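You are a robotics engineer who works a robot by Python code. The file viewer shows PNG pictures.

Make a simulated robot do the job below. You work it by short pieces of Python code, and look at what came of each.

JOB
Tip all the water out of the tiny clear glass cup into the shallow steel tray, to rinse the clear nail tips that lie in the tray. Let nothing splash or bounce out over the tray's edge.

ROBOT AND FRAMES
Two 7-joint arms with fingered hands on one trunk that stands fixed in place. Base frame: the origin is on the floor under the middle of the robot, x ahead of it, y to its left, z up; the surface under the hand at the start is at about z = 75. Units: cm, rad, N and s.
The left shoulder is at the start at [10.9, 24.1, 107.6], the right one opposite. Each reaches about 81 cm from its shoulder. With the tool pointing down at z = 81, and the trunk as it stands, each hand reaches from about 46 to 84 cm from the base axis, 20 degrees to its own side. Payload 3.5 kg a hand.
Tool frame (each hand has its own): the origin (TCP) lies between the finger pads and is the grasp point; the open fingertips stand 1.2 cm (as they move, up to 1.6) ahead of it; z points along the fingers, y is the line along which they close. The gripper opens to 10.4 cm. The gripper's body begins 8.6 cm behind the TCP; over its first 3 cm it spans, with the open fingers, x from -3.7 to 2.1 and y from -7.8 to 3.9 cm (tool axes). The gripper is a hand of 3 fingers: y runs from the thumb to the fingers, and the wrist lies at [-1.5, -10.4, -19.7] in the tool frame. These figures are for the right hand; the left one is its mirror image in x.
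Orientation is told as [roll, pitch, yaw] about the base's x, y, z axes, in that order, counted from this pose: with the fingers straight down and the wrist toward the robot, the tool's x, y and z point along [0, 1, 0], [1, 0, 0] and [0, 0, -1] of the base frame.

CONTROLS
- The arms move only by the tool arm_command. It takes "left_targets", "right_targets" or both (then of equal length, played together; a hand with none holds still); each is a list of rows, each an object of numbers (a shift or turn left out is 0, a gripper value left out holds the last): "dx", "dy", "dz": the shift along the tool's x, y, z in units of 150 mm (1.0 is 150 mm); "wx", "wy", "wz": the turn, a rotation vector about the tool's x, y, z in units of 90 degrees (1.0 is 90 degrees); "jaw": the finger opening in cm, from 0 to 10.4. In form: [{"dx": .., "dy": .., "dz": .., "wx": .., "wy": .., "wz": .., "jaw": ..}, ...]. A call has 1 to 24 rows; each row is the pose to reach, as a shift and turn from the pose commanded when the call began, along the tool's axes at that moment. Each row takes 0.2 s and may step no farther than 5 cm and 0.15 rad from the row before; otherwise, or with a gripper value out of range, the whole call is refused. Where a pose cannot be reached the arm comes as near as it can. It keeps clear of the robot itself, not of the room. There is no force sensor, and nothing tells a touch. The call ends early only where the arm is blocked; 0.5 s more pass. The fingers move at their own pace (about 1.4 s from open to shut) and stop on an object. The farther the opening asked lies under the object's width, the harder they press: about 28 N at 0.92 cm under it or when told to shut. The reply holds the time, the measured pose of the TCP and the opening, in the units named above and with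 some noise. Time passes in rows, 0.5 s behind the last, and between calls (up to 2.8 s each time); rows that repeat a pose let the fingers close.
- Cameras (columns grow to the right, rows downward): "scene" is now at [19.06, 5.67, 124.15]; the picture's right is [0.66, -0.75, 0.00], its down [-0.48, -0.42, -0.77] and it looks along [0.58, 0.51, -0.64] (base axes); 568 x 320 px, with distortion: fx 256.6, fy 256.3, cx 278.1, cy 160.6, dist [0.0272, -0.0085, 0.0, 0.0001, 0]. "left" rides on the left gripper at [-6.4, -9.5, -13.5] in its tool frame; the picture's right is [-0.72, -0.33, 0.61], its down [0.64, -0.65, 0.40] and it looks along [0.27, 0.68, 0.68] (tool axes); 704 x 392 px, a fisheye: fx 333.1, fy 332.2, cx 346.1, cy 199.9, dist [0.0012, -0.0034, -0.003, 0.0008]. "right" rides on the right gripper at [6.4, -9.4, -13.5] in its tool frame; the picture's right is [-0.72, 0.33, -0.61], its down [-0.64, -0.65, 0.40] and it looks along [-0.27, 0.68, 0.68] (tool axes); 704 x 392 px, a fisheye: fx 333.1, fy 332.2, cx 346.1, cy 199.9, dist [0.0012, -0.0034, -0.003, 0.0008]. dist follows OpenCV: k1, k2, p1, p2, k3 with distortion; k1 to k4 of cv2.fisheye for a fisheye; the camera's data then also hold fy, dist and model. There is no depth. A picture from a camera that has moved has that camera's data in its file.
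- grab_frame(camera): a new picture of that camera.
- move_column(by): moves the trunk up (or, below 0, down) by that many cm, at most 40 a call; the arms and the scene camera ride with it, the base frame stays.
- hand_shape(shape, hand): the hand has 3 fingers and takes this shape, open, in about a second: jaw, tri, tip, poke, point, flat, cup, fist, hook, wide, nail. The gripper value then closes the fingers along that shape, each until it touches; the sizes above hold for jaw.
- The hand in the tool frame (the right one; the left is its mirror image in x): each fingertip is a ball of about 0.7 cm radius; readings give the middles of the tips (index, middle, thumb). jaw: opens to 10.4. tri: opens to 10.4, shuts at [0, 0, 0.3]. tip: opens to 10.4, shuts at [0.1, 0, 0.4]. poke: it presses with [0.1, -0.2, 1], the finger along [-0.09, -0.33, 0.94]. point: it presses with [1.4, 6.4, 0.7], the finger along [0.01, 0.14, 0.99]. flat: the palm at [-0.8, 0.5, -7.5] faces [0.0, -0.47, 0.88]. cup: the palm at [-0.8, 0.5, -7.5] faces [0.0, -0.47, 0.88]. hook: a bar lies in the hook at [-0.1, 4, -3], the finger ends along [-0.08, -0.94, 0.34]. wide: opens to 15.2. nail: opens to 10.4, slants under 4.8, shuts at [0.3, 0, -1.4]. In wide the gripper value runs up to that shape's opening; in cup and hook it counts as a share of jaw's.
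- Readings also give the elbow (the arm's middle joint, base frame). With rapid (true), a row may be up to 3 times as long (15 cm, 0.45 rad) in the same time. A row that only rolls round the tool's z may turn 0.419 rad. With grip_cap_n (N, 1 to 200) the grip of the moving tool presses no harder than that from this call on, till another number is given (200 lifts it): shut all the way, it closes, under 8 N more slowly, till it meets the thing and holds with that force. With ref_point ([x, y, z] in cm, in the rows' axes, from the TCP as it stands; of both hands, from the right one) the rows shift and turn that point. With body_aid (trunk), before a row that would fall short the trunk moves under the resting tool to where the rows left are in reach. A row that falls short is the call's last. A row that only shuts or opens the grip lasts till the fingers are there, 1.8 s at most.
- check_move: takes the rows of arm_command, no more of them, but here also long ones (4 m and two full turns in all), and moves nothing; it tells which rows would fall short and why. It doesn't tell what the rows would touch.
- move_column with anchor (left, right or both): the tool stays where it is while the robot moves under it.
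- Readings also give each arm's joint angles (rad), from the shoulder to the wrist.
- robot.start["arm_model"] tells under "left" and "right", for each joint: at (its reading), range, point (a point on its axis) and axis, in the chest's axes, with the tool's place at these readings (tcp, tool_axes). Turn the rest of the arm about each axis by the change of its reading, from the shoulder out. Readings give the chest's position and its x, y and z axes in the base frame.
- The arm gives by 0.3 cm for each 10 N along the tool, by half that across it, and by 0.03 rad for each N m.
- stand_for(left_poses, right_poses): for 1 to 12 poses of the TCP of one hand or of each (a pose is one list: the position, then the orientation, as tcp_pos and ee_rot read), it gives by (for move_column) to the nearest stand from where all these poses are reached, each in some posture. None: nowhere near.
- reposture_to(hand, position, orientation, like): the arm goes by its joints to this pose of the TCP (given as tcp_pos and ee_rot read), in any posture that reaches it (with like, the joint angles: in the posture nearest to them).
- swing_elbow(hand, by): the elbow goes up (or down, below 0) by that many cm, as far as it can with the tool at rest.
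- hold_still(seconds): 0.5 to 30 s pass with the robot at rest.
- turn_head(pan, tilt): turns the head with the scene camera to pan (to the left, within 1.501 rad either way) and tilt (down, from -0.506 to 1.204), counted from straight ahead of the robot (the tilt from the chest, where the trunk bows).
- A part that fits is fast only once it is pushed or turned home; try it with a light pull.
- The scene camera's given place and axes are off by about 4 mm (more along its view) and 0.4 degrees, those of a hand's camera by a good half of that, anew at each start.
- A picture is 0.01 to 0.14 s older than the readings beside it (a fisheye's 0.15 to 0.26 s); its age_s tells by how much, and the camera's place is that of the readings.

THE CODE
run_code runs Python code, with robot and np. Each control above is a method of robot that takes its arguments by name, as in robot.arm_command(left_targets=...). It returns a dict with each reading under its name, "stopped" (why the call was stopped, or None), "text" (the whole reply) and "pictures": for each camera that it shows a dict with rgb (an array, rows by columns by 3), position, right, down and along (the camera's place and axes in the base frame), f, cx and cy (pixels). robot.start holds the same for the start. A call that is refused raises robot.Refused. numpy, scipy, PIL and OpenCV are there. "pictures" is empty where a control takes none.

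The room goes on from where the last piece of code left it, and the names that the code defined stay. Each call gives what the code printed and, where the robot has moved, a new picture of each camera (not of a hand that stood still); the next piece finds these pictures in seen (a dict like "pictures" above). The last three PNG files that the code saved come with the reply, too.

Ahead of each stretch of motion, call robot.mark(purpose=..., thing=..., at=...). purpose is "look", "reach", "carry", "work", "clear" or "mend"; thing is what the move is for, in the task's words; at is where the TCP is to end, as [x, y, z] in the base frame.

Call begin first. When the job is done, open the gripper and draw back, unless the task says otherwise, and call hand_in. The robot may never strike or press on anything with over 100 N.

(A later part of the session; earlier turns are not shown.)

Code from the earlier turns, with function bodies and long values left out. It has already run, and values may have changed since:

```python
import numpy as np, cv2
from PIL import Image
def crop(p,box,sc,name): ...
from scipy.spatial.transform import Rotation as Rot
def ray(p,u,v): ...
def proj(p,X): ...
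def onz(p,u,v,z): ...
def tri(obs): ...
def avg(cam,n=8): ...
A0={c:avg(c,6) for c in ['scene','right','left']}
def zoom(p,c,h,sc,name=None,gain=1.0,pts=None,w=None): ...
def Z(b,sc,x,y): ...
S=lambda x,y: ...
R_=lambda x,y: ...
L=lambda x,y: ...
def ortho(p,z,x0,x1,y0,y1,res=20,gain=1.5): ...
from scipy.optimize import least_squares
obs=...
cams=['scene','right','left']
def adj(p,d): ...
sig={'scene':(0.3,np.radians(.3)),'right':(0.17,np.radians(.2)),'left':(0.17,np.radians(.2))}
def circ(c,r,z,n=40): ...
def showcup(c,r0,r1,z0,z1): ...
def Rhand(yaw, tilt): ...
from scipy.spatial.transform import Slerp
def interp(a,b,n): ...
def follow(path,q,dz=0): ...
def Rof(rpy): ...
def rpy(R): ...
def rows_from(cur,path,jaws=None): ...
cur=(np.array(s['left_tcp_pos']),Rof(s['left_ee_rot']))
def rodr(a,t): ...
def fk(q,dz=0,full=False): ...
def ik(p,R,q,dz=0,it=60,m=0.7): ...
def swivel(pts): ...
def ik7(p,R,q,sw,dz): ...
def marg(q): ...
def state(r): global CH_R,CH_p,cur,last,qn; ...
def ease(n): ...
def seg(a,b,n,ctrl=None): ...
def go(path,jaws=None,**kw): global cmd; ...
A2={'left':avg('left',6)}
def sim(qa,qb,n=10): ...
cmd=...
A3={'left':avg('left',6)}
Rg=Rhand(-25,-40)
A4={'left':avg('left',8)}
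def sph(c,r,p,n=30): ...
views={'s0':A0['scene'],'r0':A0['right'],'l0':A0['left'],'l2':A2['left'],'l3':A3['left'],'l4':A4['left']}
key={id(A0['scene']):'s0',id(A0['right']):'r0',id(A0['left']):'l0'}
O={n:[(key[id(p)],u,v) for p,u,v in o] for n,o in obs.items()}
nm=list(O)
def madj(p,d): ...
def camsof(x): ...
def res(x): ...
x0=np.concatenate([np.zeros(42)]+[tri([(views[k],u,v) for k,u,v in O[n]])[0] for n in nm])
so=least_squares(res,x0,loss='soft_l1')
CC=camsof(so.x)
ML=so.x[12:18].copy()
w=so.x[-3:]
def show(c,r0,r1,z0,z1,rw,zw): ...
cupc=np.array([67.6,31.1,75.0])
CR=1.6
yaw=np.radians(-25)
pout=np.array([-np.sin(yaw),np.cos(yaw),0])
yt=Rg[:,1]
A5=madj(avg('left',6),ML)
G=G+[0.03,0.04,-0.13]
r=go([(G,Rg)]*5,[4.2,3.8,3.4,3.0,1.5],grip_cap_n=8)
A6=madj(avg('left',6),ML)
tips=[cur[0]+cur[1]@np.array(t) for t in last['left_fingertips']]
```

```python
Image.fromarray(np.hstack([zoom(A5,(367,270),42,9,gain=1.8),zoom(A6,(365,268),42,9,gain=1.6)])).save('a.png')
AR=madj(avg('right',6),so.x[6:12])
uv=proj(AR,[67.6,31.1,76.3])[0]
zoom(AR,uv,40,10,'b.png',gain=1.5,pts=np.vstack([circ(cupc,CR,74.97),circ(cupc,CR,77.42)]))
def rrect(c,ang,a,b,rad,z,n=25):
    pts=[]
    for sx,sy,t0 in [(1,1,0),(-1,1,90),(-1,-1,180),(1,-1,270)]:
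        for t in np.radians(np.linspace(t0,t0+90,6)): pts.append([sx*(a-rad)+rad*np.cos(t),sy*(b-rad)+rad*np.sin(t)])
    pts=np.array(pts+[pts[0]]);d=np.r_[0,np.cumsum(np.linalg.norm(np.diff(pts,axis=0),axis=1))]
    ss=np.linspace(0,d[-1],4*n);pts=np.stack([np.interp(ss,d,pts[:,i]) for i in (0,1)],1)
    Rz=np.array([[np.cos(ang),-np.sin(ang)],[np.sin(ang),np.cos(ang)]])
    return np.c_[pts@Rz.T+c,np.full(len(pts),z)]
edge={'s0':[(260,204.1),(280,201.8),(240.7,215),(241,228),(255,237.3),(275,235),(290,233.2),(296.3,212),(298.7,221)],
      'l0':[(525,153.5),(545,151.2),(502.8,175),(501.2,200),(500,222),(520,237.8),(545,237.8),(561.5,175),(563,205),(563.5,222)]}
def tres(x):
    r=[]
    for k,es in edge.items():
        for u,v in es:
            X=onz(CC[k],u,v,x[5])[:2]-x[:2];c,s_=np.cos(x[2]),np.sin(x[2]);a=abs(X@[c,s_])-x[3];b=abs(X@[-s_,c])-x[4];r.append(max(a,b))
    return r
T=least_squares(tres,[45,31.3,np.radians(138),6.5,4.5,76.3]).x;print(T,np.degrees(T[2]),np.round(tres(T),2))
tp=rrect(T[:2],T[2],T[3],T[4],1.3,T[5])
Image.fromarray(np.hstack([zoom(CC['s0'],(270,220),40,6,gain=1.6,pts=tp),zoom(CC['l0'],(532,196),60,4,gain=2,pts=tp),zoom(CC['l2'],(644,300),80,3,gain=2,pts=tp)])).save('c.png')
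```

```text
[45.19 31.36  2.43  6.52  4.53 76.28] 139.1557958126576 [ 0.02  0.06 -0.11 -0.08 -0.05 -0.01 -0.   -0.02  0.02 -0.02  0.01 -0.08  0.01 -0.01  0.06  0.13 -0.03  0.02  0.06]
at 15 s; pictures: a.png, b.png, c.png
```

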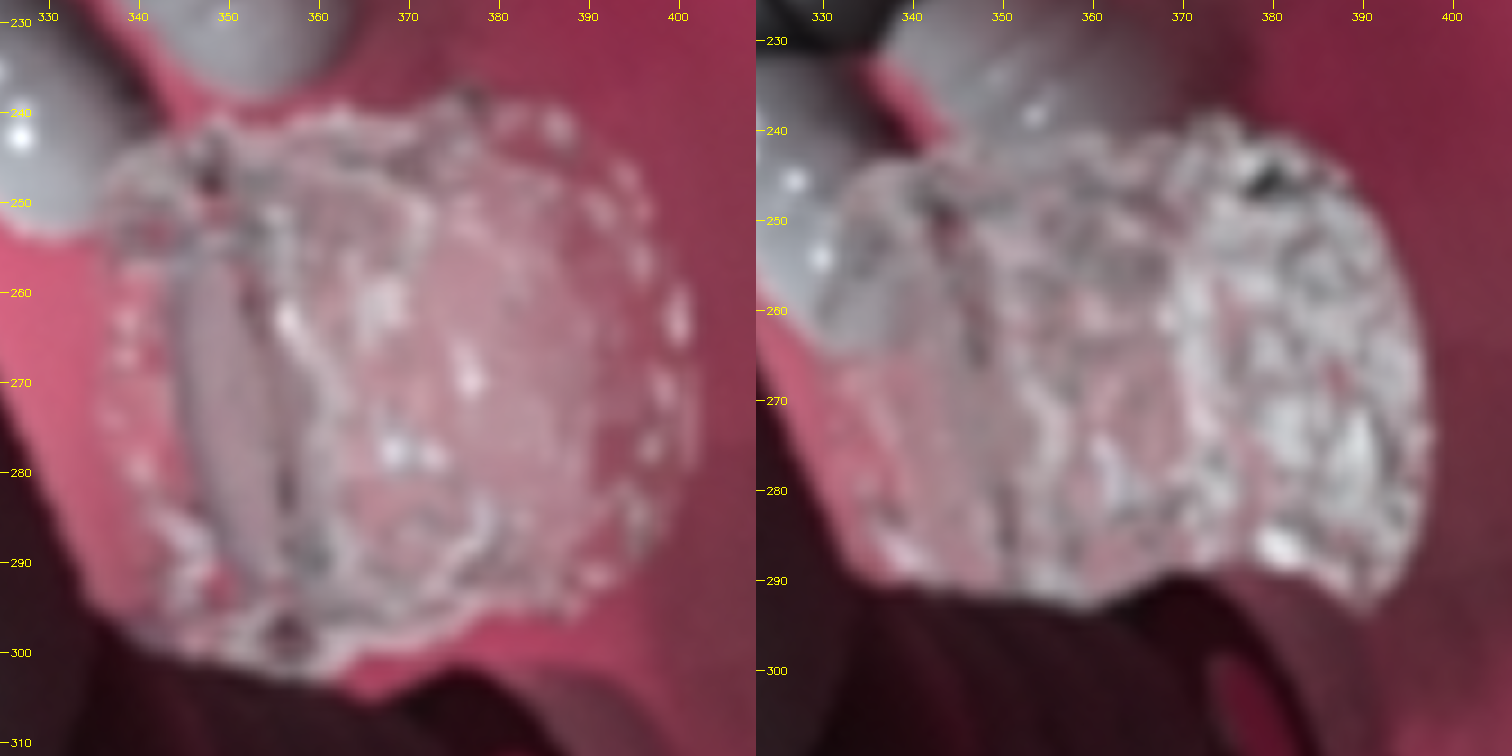

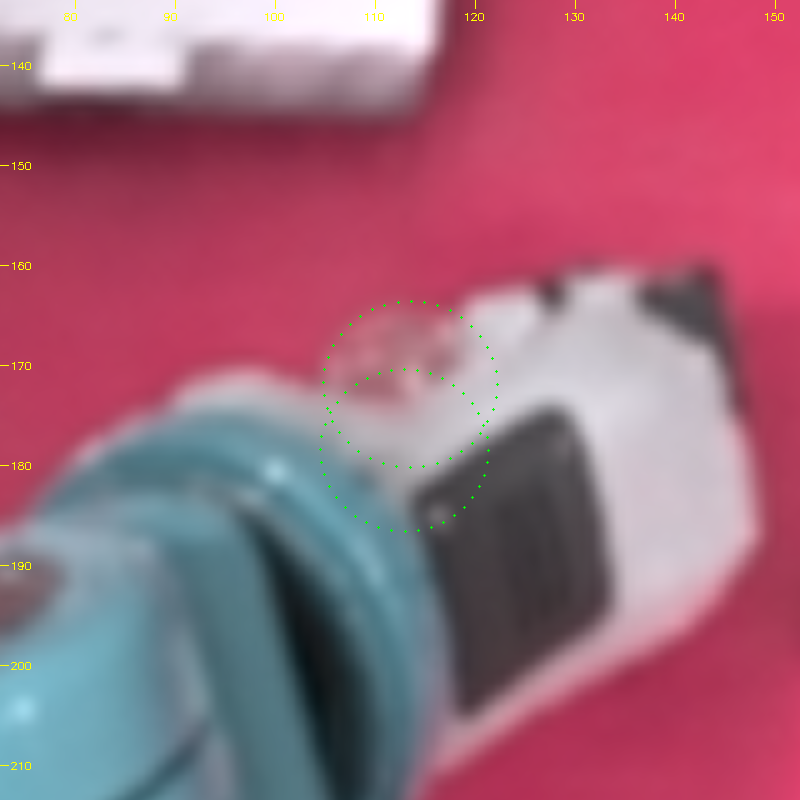

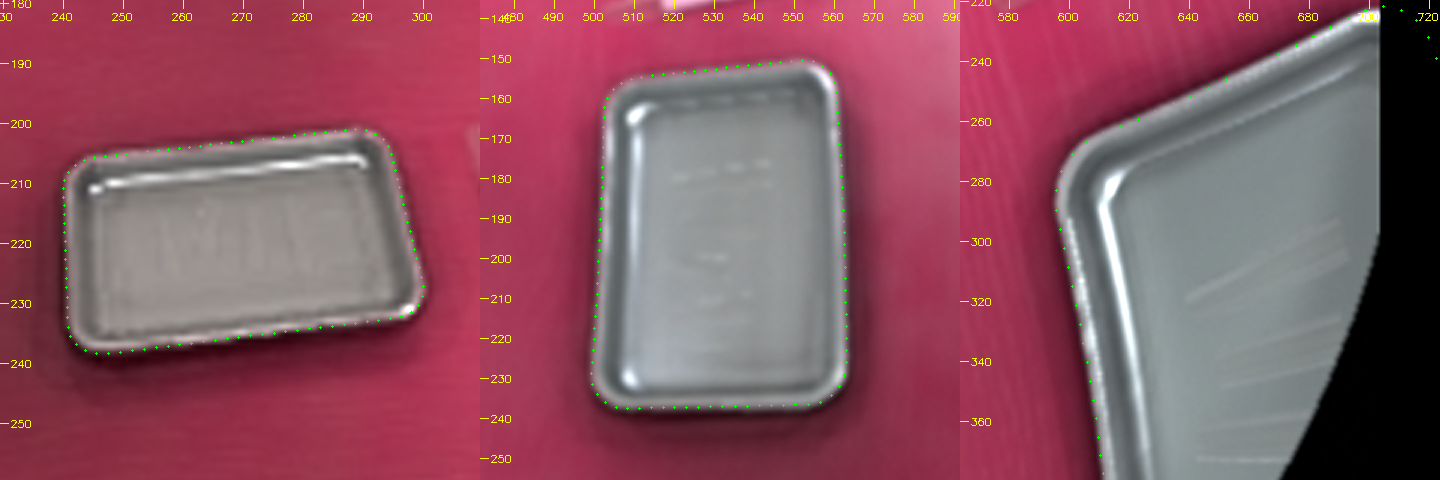

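```python
def mj(n):
    t=np.linspace(0,1,n+1)[1:];return t**3*(10-15*t+6*t*t)
def seg2(a,b,n,ts=None):
    sl=Slerp([0,1],Rot.from_matrix([a[1],b[1]]))
    return [(a[0]+(b[0]-a[0])*t,sl(t).as_matrix()) for t in (mj(n) if ts is None else ts).clip(0,1)]
U=G+[-0.5,0,3.2]
robot.mark(purpose="carry",thing="tiny clear glass cup",at=[float(v) for v in U])
r=go(seg2(cmd,(U,Rg),6))
A7=madj(avg('left',8),ML)
Image.fromarray(np.hstack([zoom(A6,(365,268),42,9,gain=1.6),zoom(A7,(365,268),42,9,gain=1.6)])).save('a.png')
uv=proj(A7,[67.6,31.1,75])[0]
zoom(A7,uv,70,6,'b.png',gain=1.8,pts=circ(cupc,CR,74.97))
```

```text
stopped None t 16.5 tcp [66.85, 30.94, 79.8] err [-0.09  0.11  0.01] [-0.08 -0.02 -0.04] grip 2.9 
 tips [[-0.6, 2.09, 0.42], [1.1, 2.12, 0.39], [0.0, -2.12, 0.26]] q [0.787, 0.37, -0.644, 1.155, -0.024, -0.878, -0.052] elbow [26.18, 33.01, 98.29] chest [4.71, -0.02, 120.11]
at 16 s; pictures: scene, left, a.png, b.png
```

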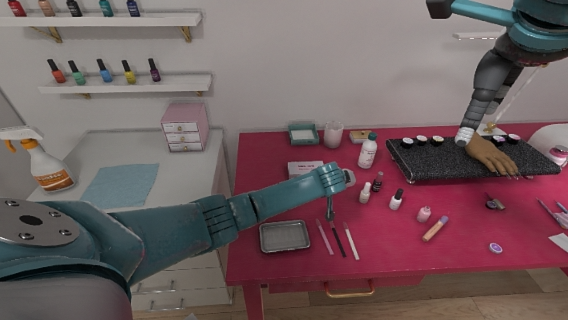

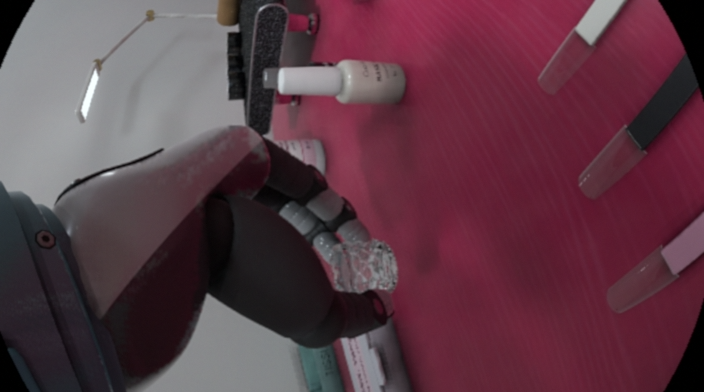

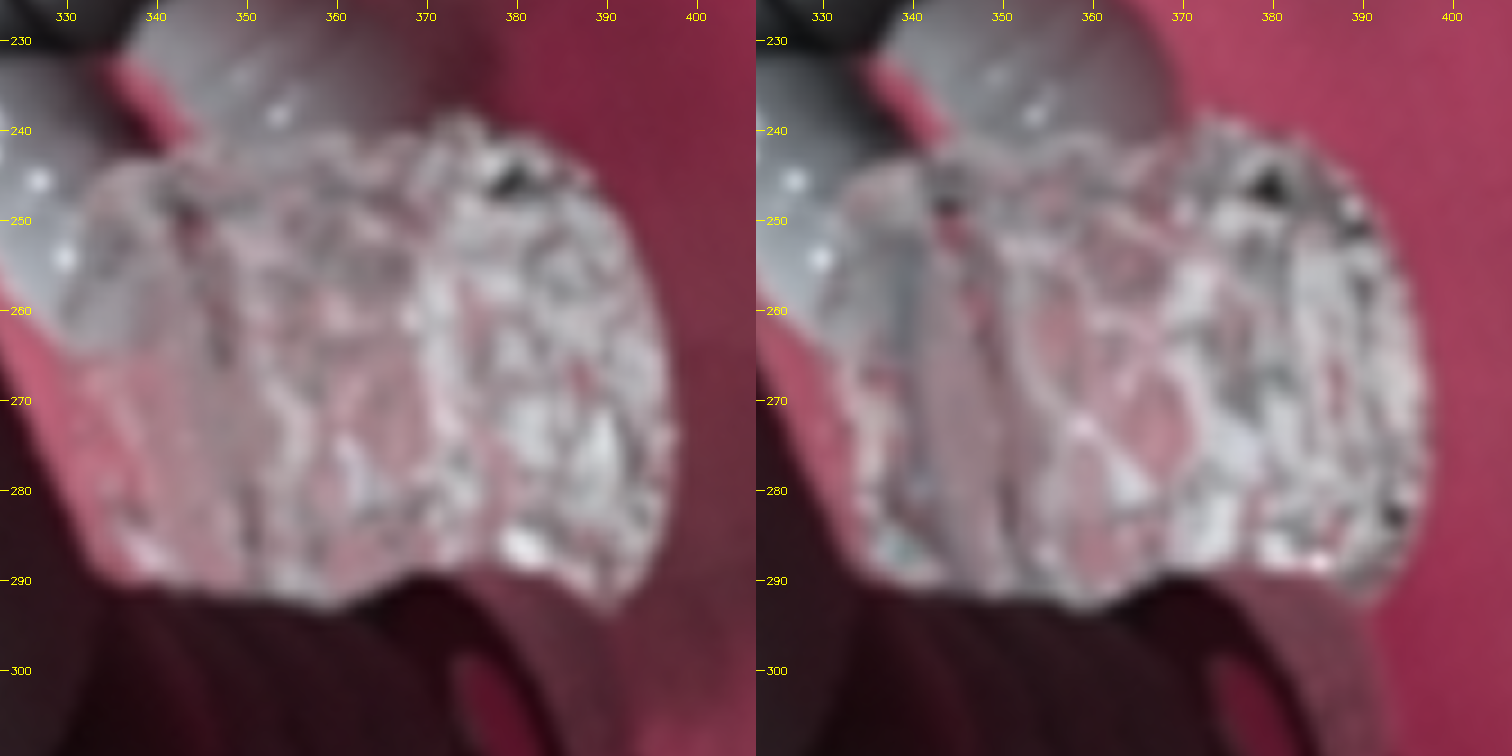

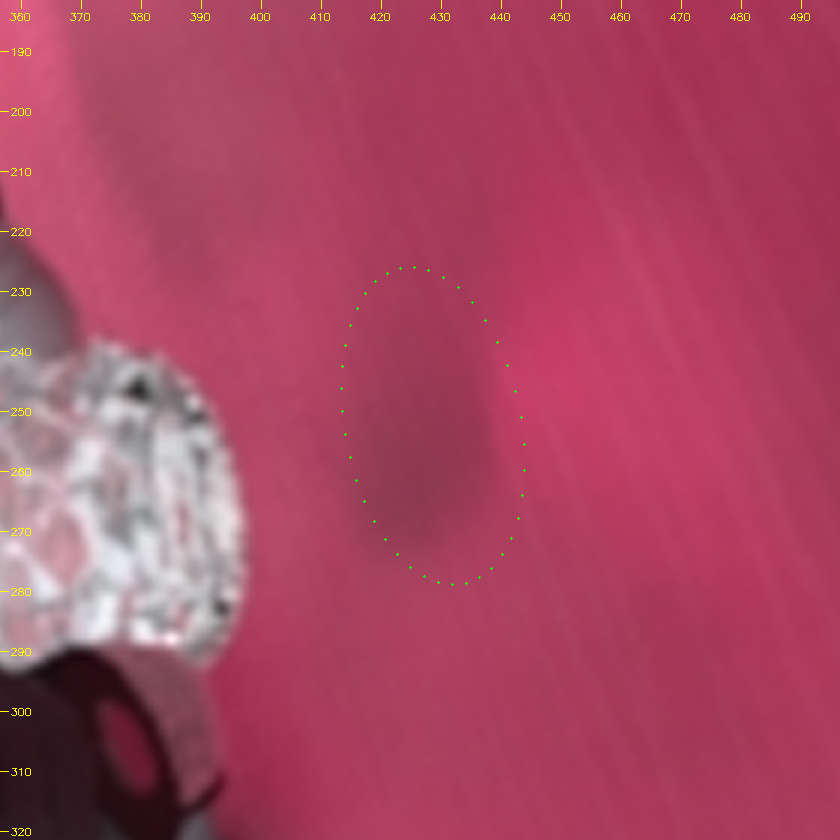

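```python
Gm=np.array([67.38,30.68,76.67]);base=np.array([67.6,31.1,75.05])
tl=lambda X:(np.atleast_2d(X)-Gm)@Rg
cup_t=tl(np.vstack([circ(base,CR,75.05),circ(base,CR,77.5)]))
lip_t=tl(base+1.5*pout+[0,0,2.45])[0]
tips_t=np.array([[-0.6,2.09,0.42],[1.1,2.12,0.39],[0,-2.12,0.26]])
TC2=T[:2]
def pourpose(th):
    yw=8+22*np.clip(th/85,0,1)
    R=Rhand(yw,-40+th);po=np.array([-np.sin(np.radians(yw)),np.cos(np.radians(yw)),0])
    p=np.r_[TC2-0.5*po[:2],0]-R@lip_t
    lowc=(cup_t@R.T)[:,2].min();lowf=((tips_t@R.T)[:,2]-[.8,.8,.95]).min()
    floor=np.interp(th,[0,14,60,90,115],[76.9,76.2,76.25,76.65,77.1])
    p[2]=max(floor-lowc,76.65-lowf)
    return p,R
def traycoord(X):
    d=np.atleast_2d(X)[:,:2]-T[:2];c,s_=np.cos(T[2]),np.sin(T[2]);return np.c_[d@[c,s_],d@[-s_,c]]
for th in [0,7,14,25,40,55,70,85,100,115]:
    p,R=pourpose(th)
    body=np.array([[x,y,z] for x in(-2.1,3.7) for y in(-7.8,3.9) for z in(-8.6,-11.6)])@R.T+p
    print(th,'tcp',p,'lip',p+R@lip_t,'cuplow %.2f'%(cup_t@R.T+p)[:,2].min(),'tipz',(tips_t@R.T+p)[:,2],'body %.1f'%body[:,2].min(),'cam',p+R@[-6.8,-10.5,-14.5],'wrist',p+R@[1.5,-10.4,-19.7])
print('cabinet corner',tri([(CC['s0'],185,196),(CC['l0'],437,337)]))
S0=pourpose(0);n=18
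carry=seg2(cmd,S0,n)
zt=np.clip((np.arange(1,n+1)-9)/9,0,1);zt=zt*zt*(3-2*zt)
carry=[(np.r_[p[:2],cmd[0][2]+(S0[0][2]-cmd[0][2])*z],R) for (p,R),z in zip(carry,zt)]
ck=robot.check_move(left_targets=rows_from(cmd,carry[2::3]+[pourpose(t) for t in np.linspace(7,115,17)]))['text'];print(ck)
if 'every row is in reach' in ck:
    robot.mark(purpose="carry",thing="tiny clear glass cup",at=[float(v) for v in S0[0]])
    r=go(carry)
    A8=madj(avg('left',6),ML)
    tp=rrect(T[:2],T[2],T[3],T[4],1.3,T[5])
    zoom(A8,(400,250),130,3.5,'a.png',gain=1.7,pts=np.vstack([tp,cup_t@cur[1].T+cur[0]]))
    print('swivel',np.degrees(swivel(fk(qn,0,True)[2])))
```

```text
0 tcp [45.51 28.91 78.52] lip [45.26 30.86 79.35] cuplow 76.90 tipz [77.81 78.93 78.32] body 83.8 cam [37.13 13.06 85.26] wrist [36.81 16.06 94.58]
7 tcp [45.6  28.83 78.41] lip [45.27 30.87 78.99] cuplow 76.55 tipz [77.73 78.68 78.19] body 84.5 cam [37.57 13.64 86.87] wrist [36.97 17.73 95.75]
14 tcp [45.69 28.79 78.27] lip [45.29 30.87 78.6 ] cuplow 76.20 tipz [77.63 78.4  78.04] body 85.1 cam [37.92 14.47 88.32] wrist [36.97 19.56 96.64]
25 tcp [45.83 28.8  78.56] lip [45.31 30.88 78.47] cuplow 76.21 tipz [78.   78.46 78.3 ] body 86.3 cam [38.24 16.18 90.8 ] wrist [36.67 22.67 97.97]
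40 tcp [45.97 28.94 78.8 ] lip [45.34 30.89 78.17] cuplow 76.23 tipz [78.38 78.41 78.54] body 87.4 cam [38.14 19.18 93.3 ] wrist [35.62 27.09 98.5 ]
55 tcp [46.04 29.21 78.87] lip [45.38 30.9  77.73] cuplow 76.24 tipz [78.62 78.21 78.62] body 86.2 cam [37.39 22.63 94.64] wrist [33.94 31.34 97.51]
70 tcp [46.03 29.59 78.89] lip [45.41 30.91 77.31] cuplow 76.38 tipz [78.82 78.   78.66] body 84.5 cam [36.   26.19 94.84] wrist [31.78 35.03 95.2 ]
85 tcp [45.92 30.05 78.79] lip [45.44 30.93 76.9 ] cuplow 76.58 tipz [78.92 77.74 78.61] body 82.3 cam [34.1  29.52 93.85] wrist [29.42 37.83 91.66]
100 tcp [45.66 30.5  79.02] lip [45.44 30.93 76.93] cuplow 76.83 tipz [79.32 77.87 78.89] body 80.1 cam [31.98 33.19 92.15] wrist [27.74 40.73 87.57]
115 tcp [45.38 30.99 79.33] lip [45.44 30.93 77.19] cuplow 77.10 tipz [79.8  78.17 79.26] body 78.0 cam [30.16 36.34 89.65] wrist [26.66 42.6  82.98]
cabinet corner (array([37.59, 54.63, 73.4 ]), [0.01, 0.01])
every row is in reach
left fingertips at the last pose, as now bent (base frame): [[47.5, 31.6, 79.8], [47.2, 32.0, 78.2], [43.7, 29.7, 79.3]]
stopped None t 20.1 tcp [45.62, 28.86, 78.66] err [ 0.11 -0.05  0.14] [ 0.23 -0.03 -0.15] grip 2.9 
 tips [[-0.6, 2.09, 0.42], [1.1, 2.12, 0.39], [0.0, -2.12, 0.26]] q [0.312, 0.332, -0.607, 1.826, -0.534, -1.648, 0.422] elbow [14.07, 32.45, 91.69] chest [4.74, -0.02, 120.05]
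swivel 28.044631660334602
at 20 s; pictures: scene, left, a.png
```

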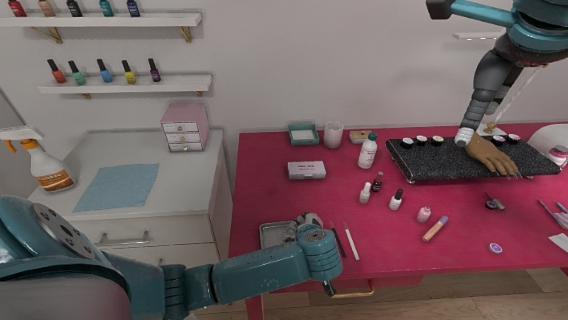

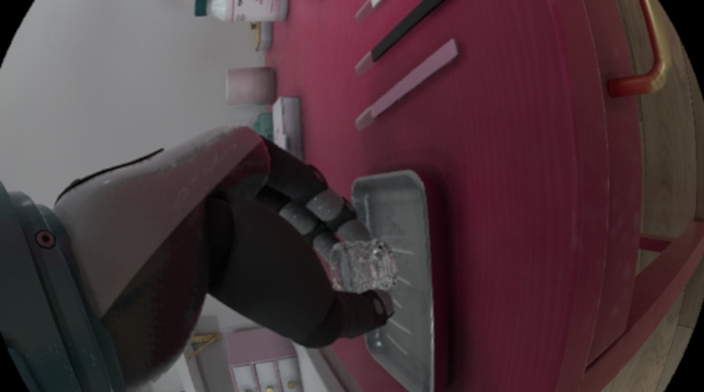

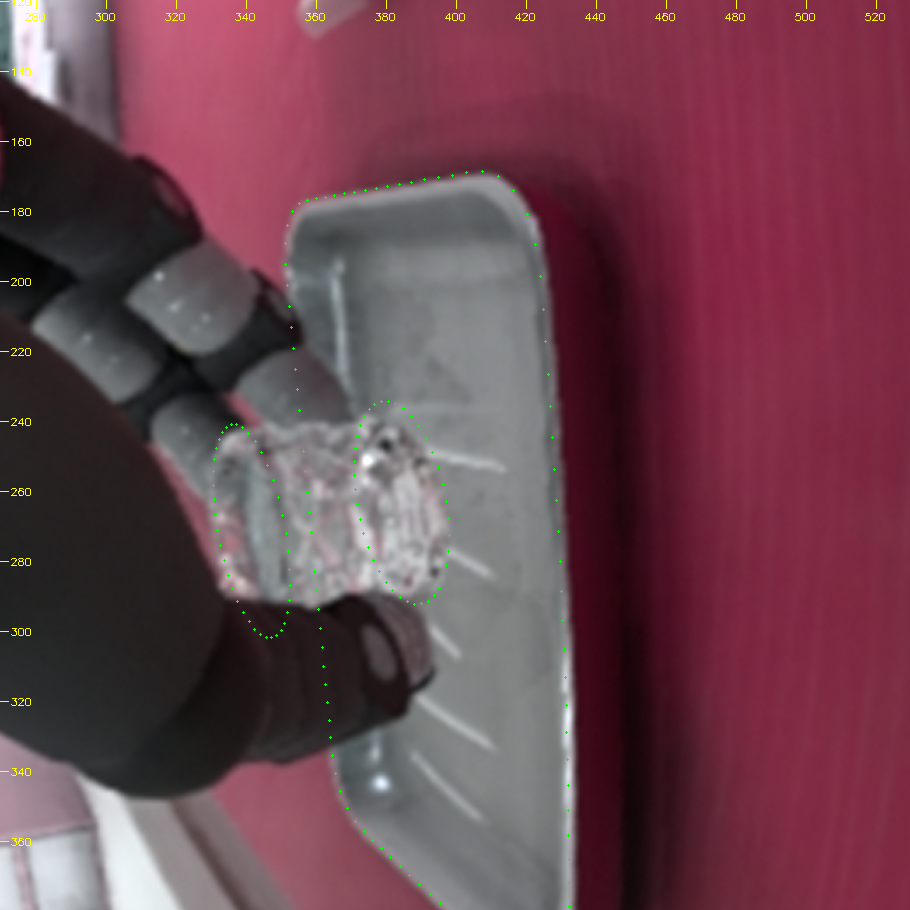

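```python
ths=np.r_[3,7.5,np.linspace(12,66,16),70.5,75.5,81,87,93,98]
print(len(ths),ths)
path=[pourpose(t) for t in ths]
ck=robot.check_move(left_targets=rows_from(cmd,path))['text'];print(ck)
if 'every row is in reach' in ck:
    robot.mark(purpose="work",thing="water from the tiny clear glass cup into the shallow steel tray",at=[float(v) for v in pourpose(115)[0]])
    r=go(path)
    A9=madj(avg('left',4),ML)
    zoom(A9,(370,260),130,3.5,'a.png',gain=1.7)
    As=madj(avg('scene',4),so.x[:6]);zoom(As,(285,232),45,9,'b.png',gain=1.5)
```

```text
24 [ 3.   7.5 12.  15.6 19.2 22.8 26.4 30.  33.6 37.2 40.8 44.4 48.  51.6 55.2 58.8 62.4 66.  70.5 75.5 81.  87.  93.  98. ]
every row is in reach
left fingertips at the last pose, as now bent (base frame): [[47.8, 30.9, 79.3], [47.3, 31.8, 77.9], [44.0, 29.2, 78.8]]
stopped None t 25.6 tcp [45.72, 30.47, 79.0] err [0.03 0.03 0.04] [-0.27  0.04  0.14] grip 2.84 
 tips [[-0.6, 2.09, 0.42], [1.1, 2.12, 0.39], [0.0, -2.12, 0.26]] q [-0.197, 0.436, 0.168, 1.756, 1.253, -0.511, 0.325] elbow [0.76, 37.31, 93.31] chest [4.75, -0.01, 120.0]
at 26 s; pictures: scene, left, a.png, b.png
```

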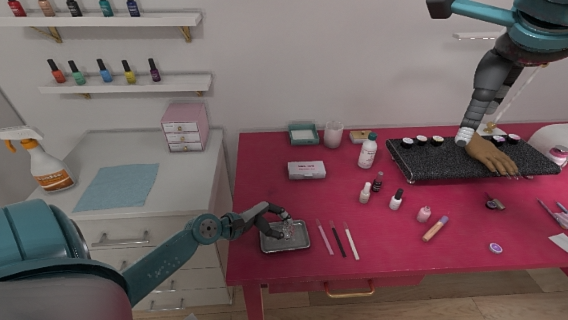

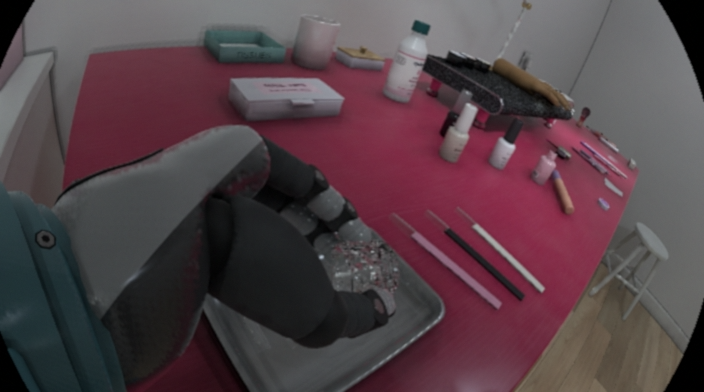

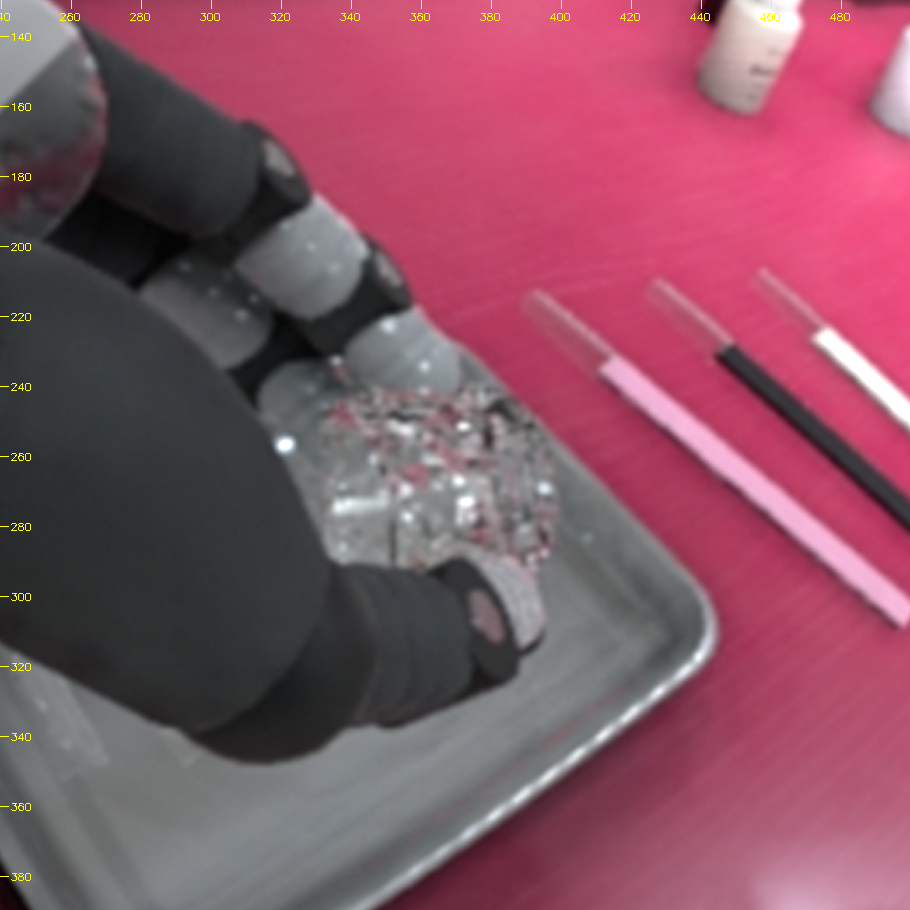

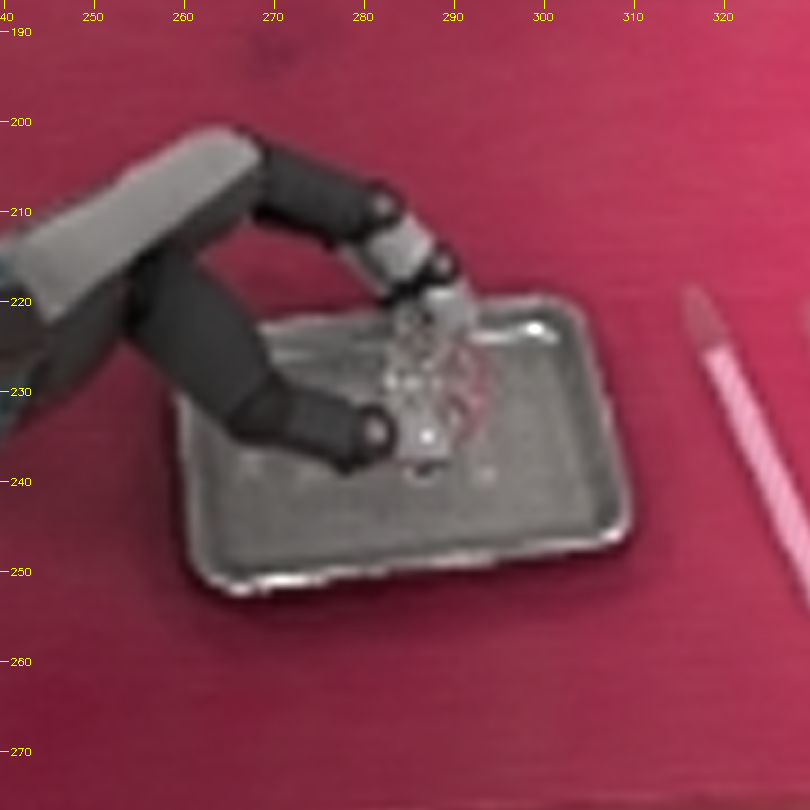

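```python
path=[pourpose(t) for t in [101,106,111,115,117]]
ck=robot.check_move(left_targets=rows_from(cmd,path))['text'];print(ck)
if 'every row is in reach' in ck:
    robot.mark(purpose="work",thing="water from the tiny clear glass cup into the shallow steel tray",at=[float(v) for v in path[-1][0]])
    r=go(path)
    robot.hold_still(seconds=1.0)
    A10=madj(avg('left',6),ML)
    Image.fromarray(np.hstack([zoom(A,(362,268),45,5.5,gain=1.7) for A in (A8,A9,A10)])).save('a.png')
    As=madj(avg('scene',6),so.x[:6]);AR=madj(avg('right',6),so.x[6:12])
    Image.fromarray(np.hstack([zoom(As,(285,232),40,9,gain=1.5),zoom(AR,(45,268),45,8,gain=1.6)])).save('b.png')
```

```text
every row is in reach
left fingertips at the last pose, as now bent (base frame): [[47.4, 31.6, 79.8], [47.2, 32.1, 78.2], [43.7, 29.7, 79.3]]
stopped None t 27.1 tcp [45.11, 30.96, 79.26] err [-0.23 -0.09 -0.06] [-0.18 -0.04  0.08] grip 2.84 
 tips [[-0.6, 2.09, 0.42], [1.1, 2.12, 0.39], [0.0, -2.12, 0.26]] q [-0.138, 0.276, 0.314, 1.508, 1.913, -0.703, -0.283] elbow [1.41, 33.1, 90.99] chest [4.75, -0.02, 120.0]
at 28 s; pictures: scene, left, a.png, b.png
```

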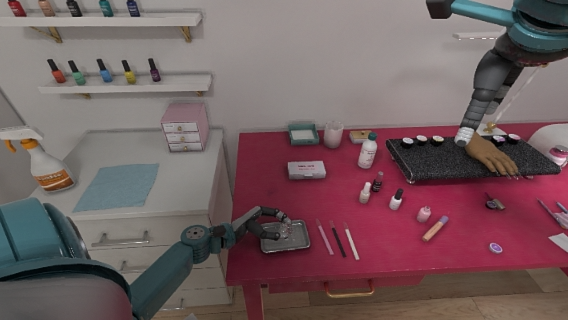

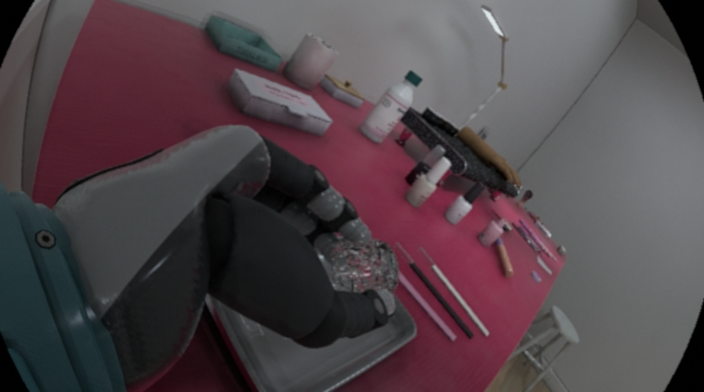

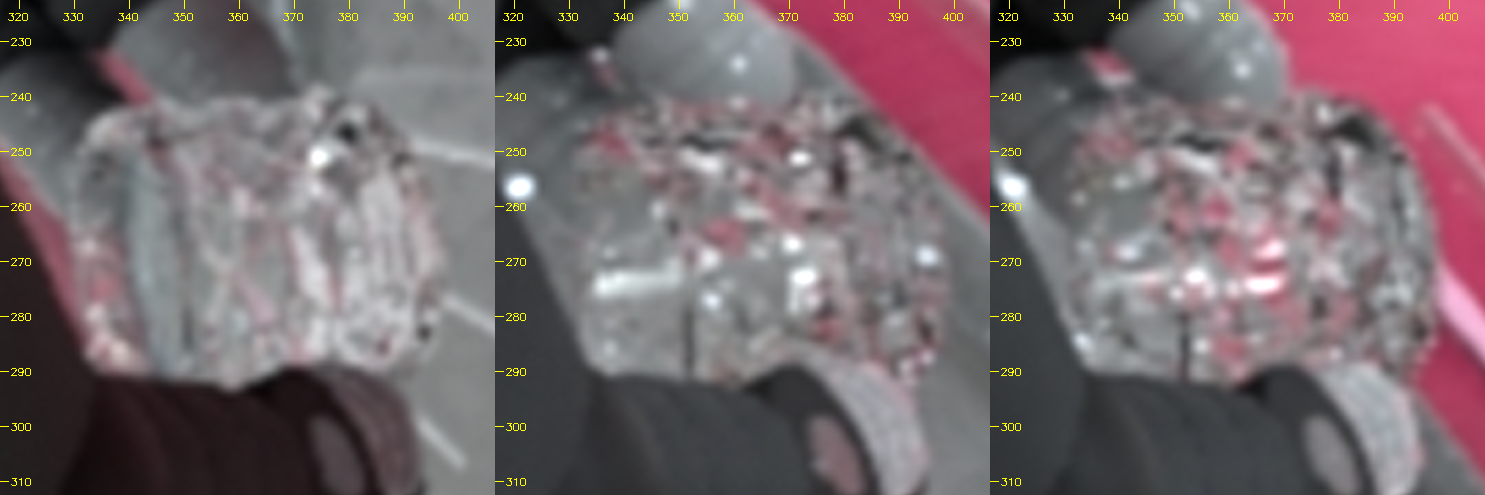

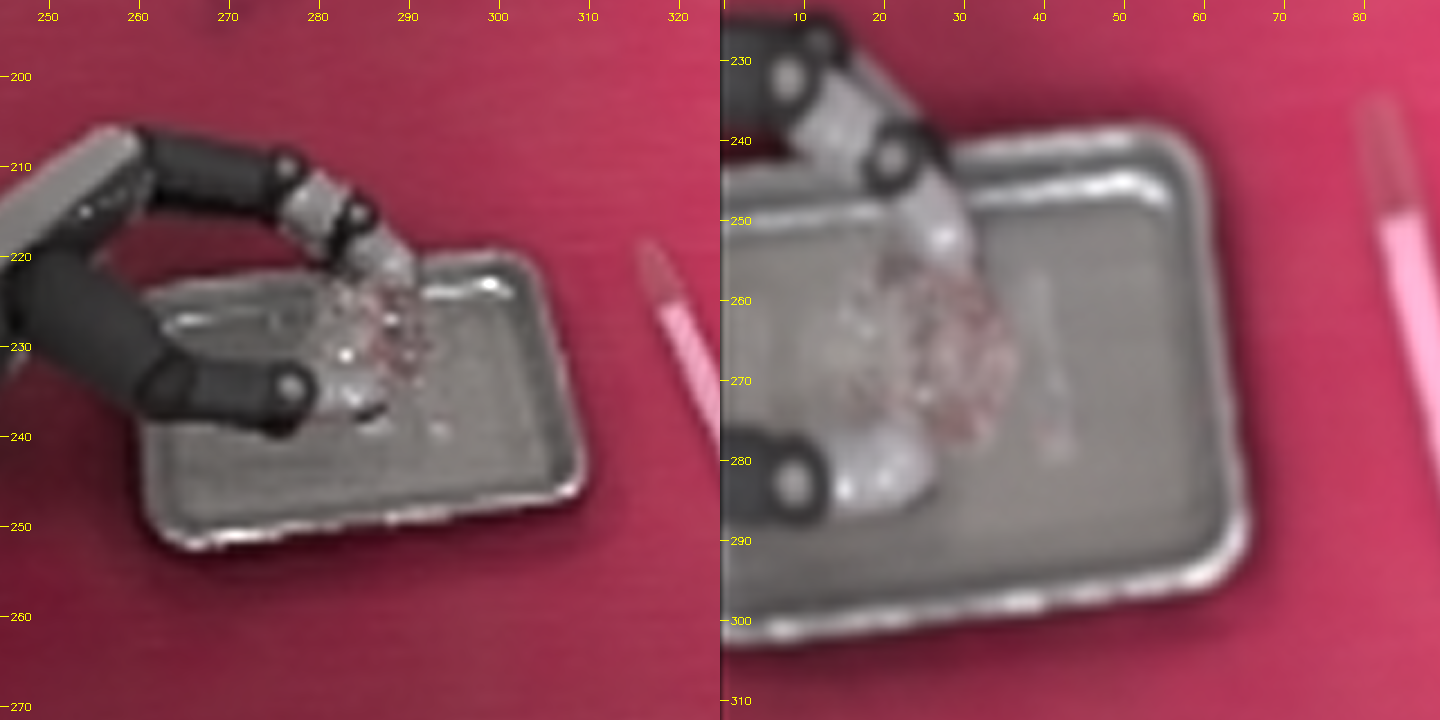

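```python
n=17
tt=np.linspace(0,1,n+1)[1:];e=0.65*tt+0.35*tt*tt*(3-2*tt)
path=[]
for t in e:
    th=117*(1-t);R=Rhand(30-30*t,-40+th)
    p0=pourpose(117)[0];p=p0+(np.array([47.,29.6,80.6])-p0)*[t*t,t,min(1,1.6*t)]
    path.append((p,R))
print(max(Rot.from_matrix(a[1].T@b[1]).magnitude() for a,b in zip([cmd]+path[:-1],path)))
ck=robot.check_move(left_targets=rows_from(cmd,path+interp(path[-1],(G+[0,0,3],Rg),5)+[(G,Rg)]))['text'];print(ck)
if 'every row is in reach' in ck:
    robot.mark(purpose="carry",thing="tiny clear glass cup",at=[float(v) for v in path[-1][0]])
    r=go(path)
    A11=madj(avg('left',6),ML)
    Image.fromarray(np.hstack([zoom(A,(362,268),45,8,gain=1.7) for A in (A8,A11)])).save('a.png')
    zoom(A11,(430,270),120,4,'b.png',gain=1.8)
```

```text
0.14562400787684862
every row is in reach
left fingertips at the last pose, as now bent (base frame): [[69.3, 29.8, 75.9], [69.8, 30.9, 77.1], [65.6, 31.9, 76.4]]
stopped None t 32.2 tcp [46.96, 29.5, 80.61] err [-0.04 -0.1   0.01] [-0.18 -0.11 -0.06] grip 2.81 
 tips [[-0.57, 1.91, 0.41], [1.1, 2.12, 0.39], [0.0, -2.12, 0.26]] q [0.417, 0.52, -0.744, 1.913, -0.33, -1.637, 0.461] elbow [16.29, 37.48, 94.59] chest [4.75, -0.02, 120.0]
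at 32 s; pictures: scene, left, a.png, b.png
```

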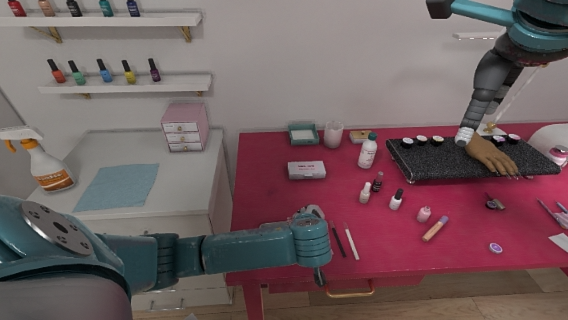

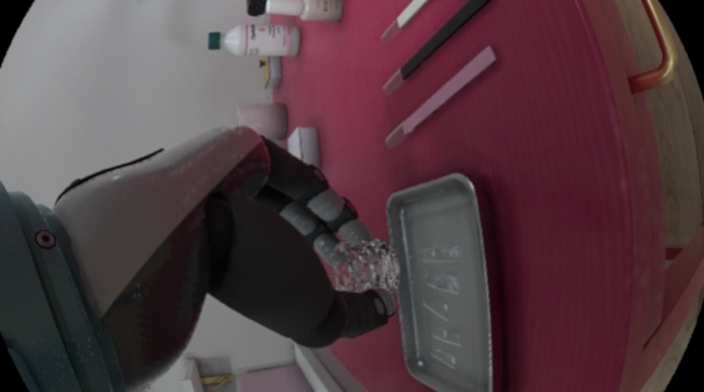

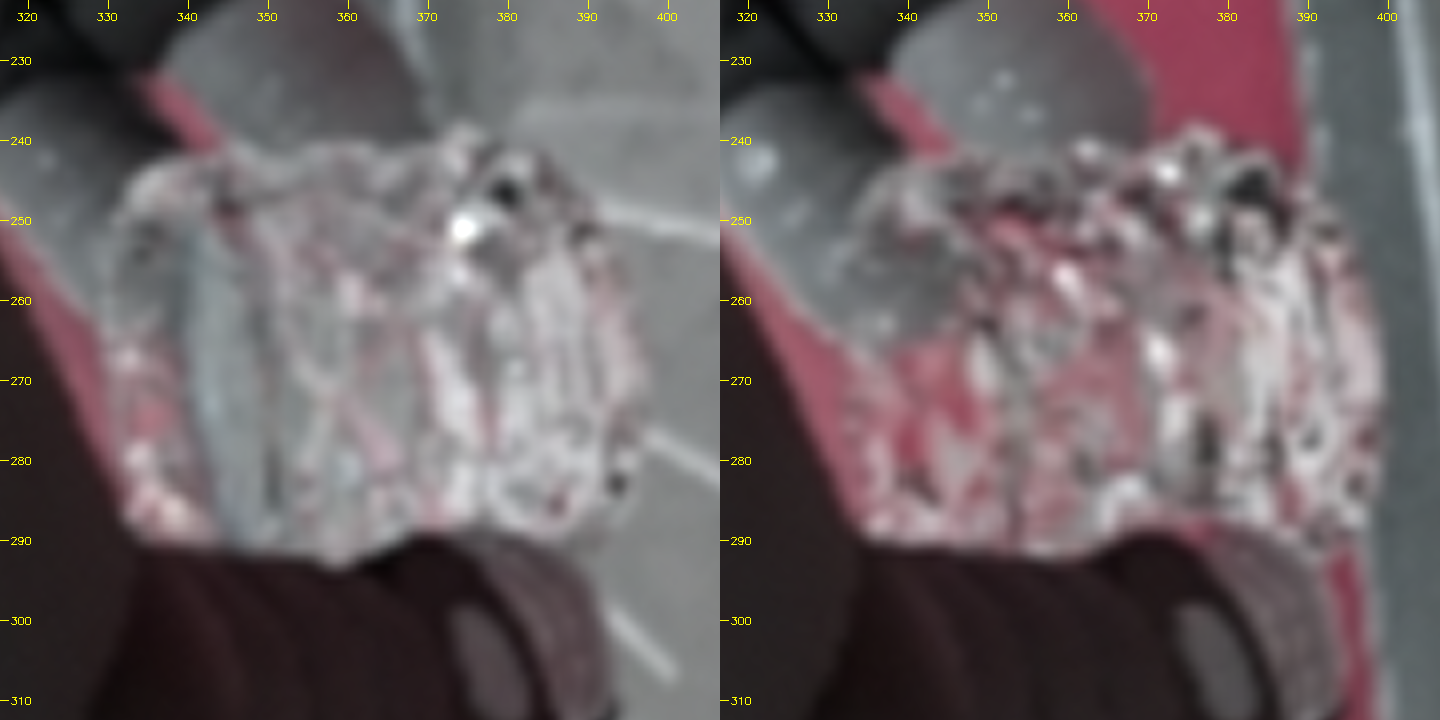

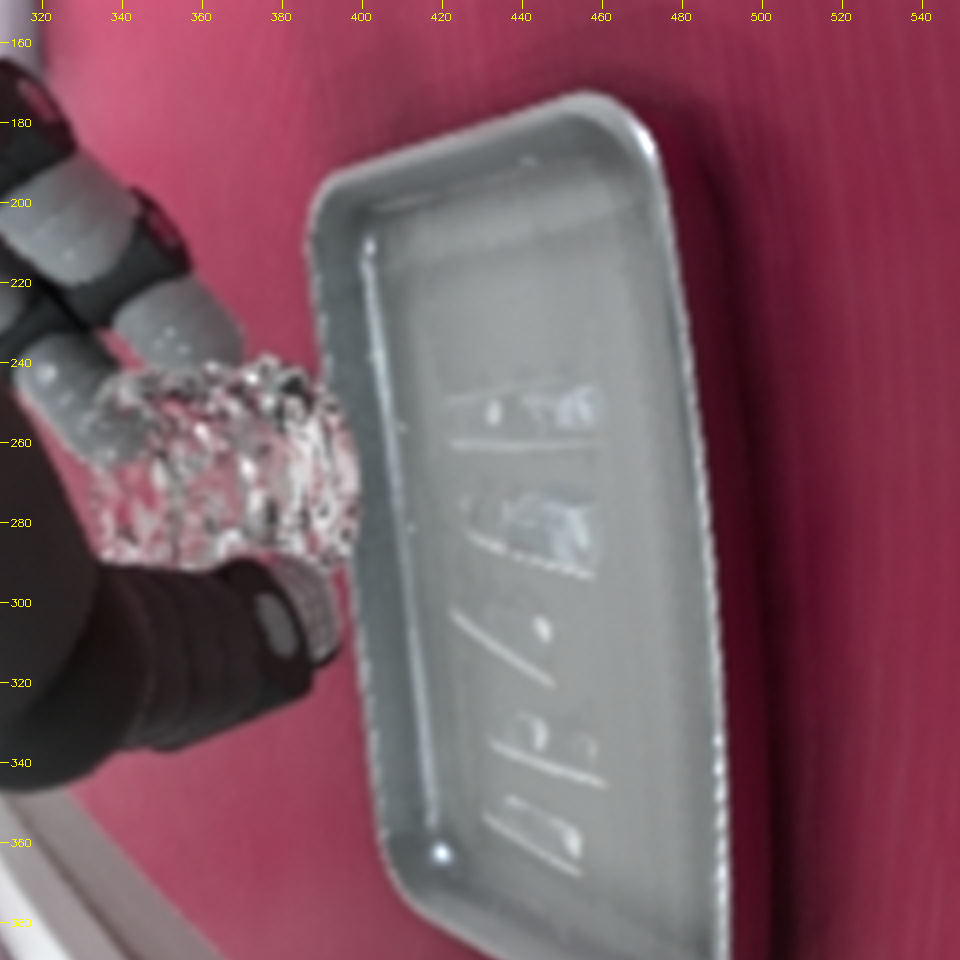

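```python
Gp=np.array([67.41,30.78,76.62]);n=15
t=mj(n+0)
sl=Slerp([0,1],Rot.from_matrix([cmd[1],Rg]));path=[]
txy=np.r_[mj(12),1,1,1];tz=np.r_[np.zeros(6),mj(9)]
for a_,b_ in zip(txy.clip(0,1),tz):
    path.append((np.r_[cmd[0][:2]+(Gp[:2]-cmd[0][:2])*a_,cmd[0][2]+(Gp[2]-cmd[0][2])*b_],sl(a_).as_matrix()))
print(np.array([p for p,R in path]))
robot.mark(purpose="carry",thing="tiny clear glass cup",at=[float(v) for v in Gp])
r=go(path)
A12=madj(avg('left',6),ML)
Image.fromarray(np.hstack([zoom(A,(368,268),45,8,gain=1.7,pts=np.vstack([circ(cupc,CR,74.97),circ(cupc,CR,77.42)])) for A in (A5,A12)])).save('a.png')
```

```text
[[47.1  29.61 80.6 ]
 [47.72 29.64 80.6 ]
 [49.11 29.72 80.6 ]
 [51.28 29.85 80.6 ]
 [54.07 30.01 80.6 ]
 [57.2  30.19 80.6 ]
 [60.34 30.37 80.55]
 [63.13 30.53 80.3 ]
 [65.3  30.66 79.76]
 [66.69 30.74 79.02]
 [67.31 30.77 78.2 ]
 [67.41 30.78 77.46]
 [67.41 30.78 76.92]
 [67.41 30.78 76.67]
 [67.41 30.78 76.62]]
stopped None t 35.5 tcp [67.38, 30.78, 76.68] err [-0.03  0.    0.06] [ 0.1  -0.17 -0.21] grip 2.83 
 tips [[-0.57, 1.91, 0.41], [1.1, 2.12, 0.39], [0.0, -2.12, 0.26]] q [0.843, 0.367, -0.789, 0.998, -0.037, -0.763, 0.08] elbow [27.41, 33.34, 99.5] chest [4.73, -0.02, 120.05]
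at 36 s; pictures: scene, left, a.png
```

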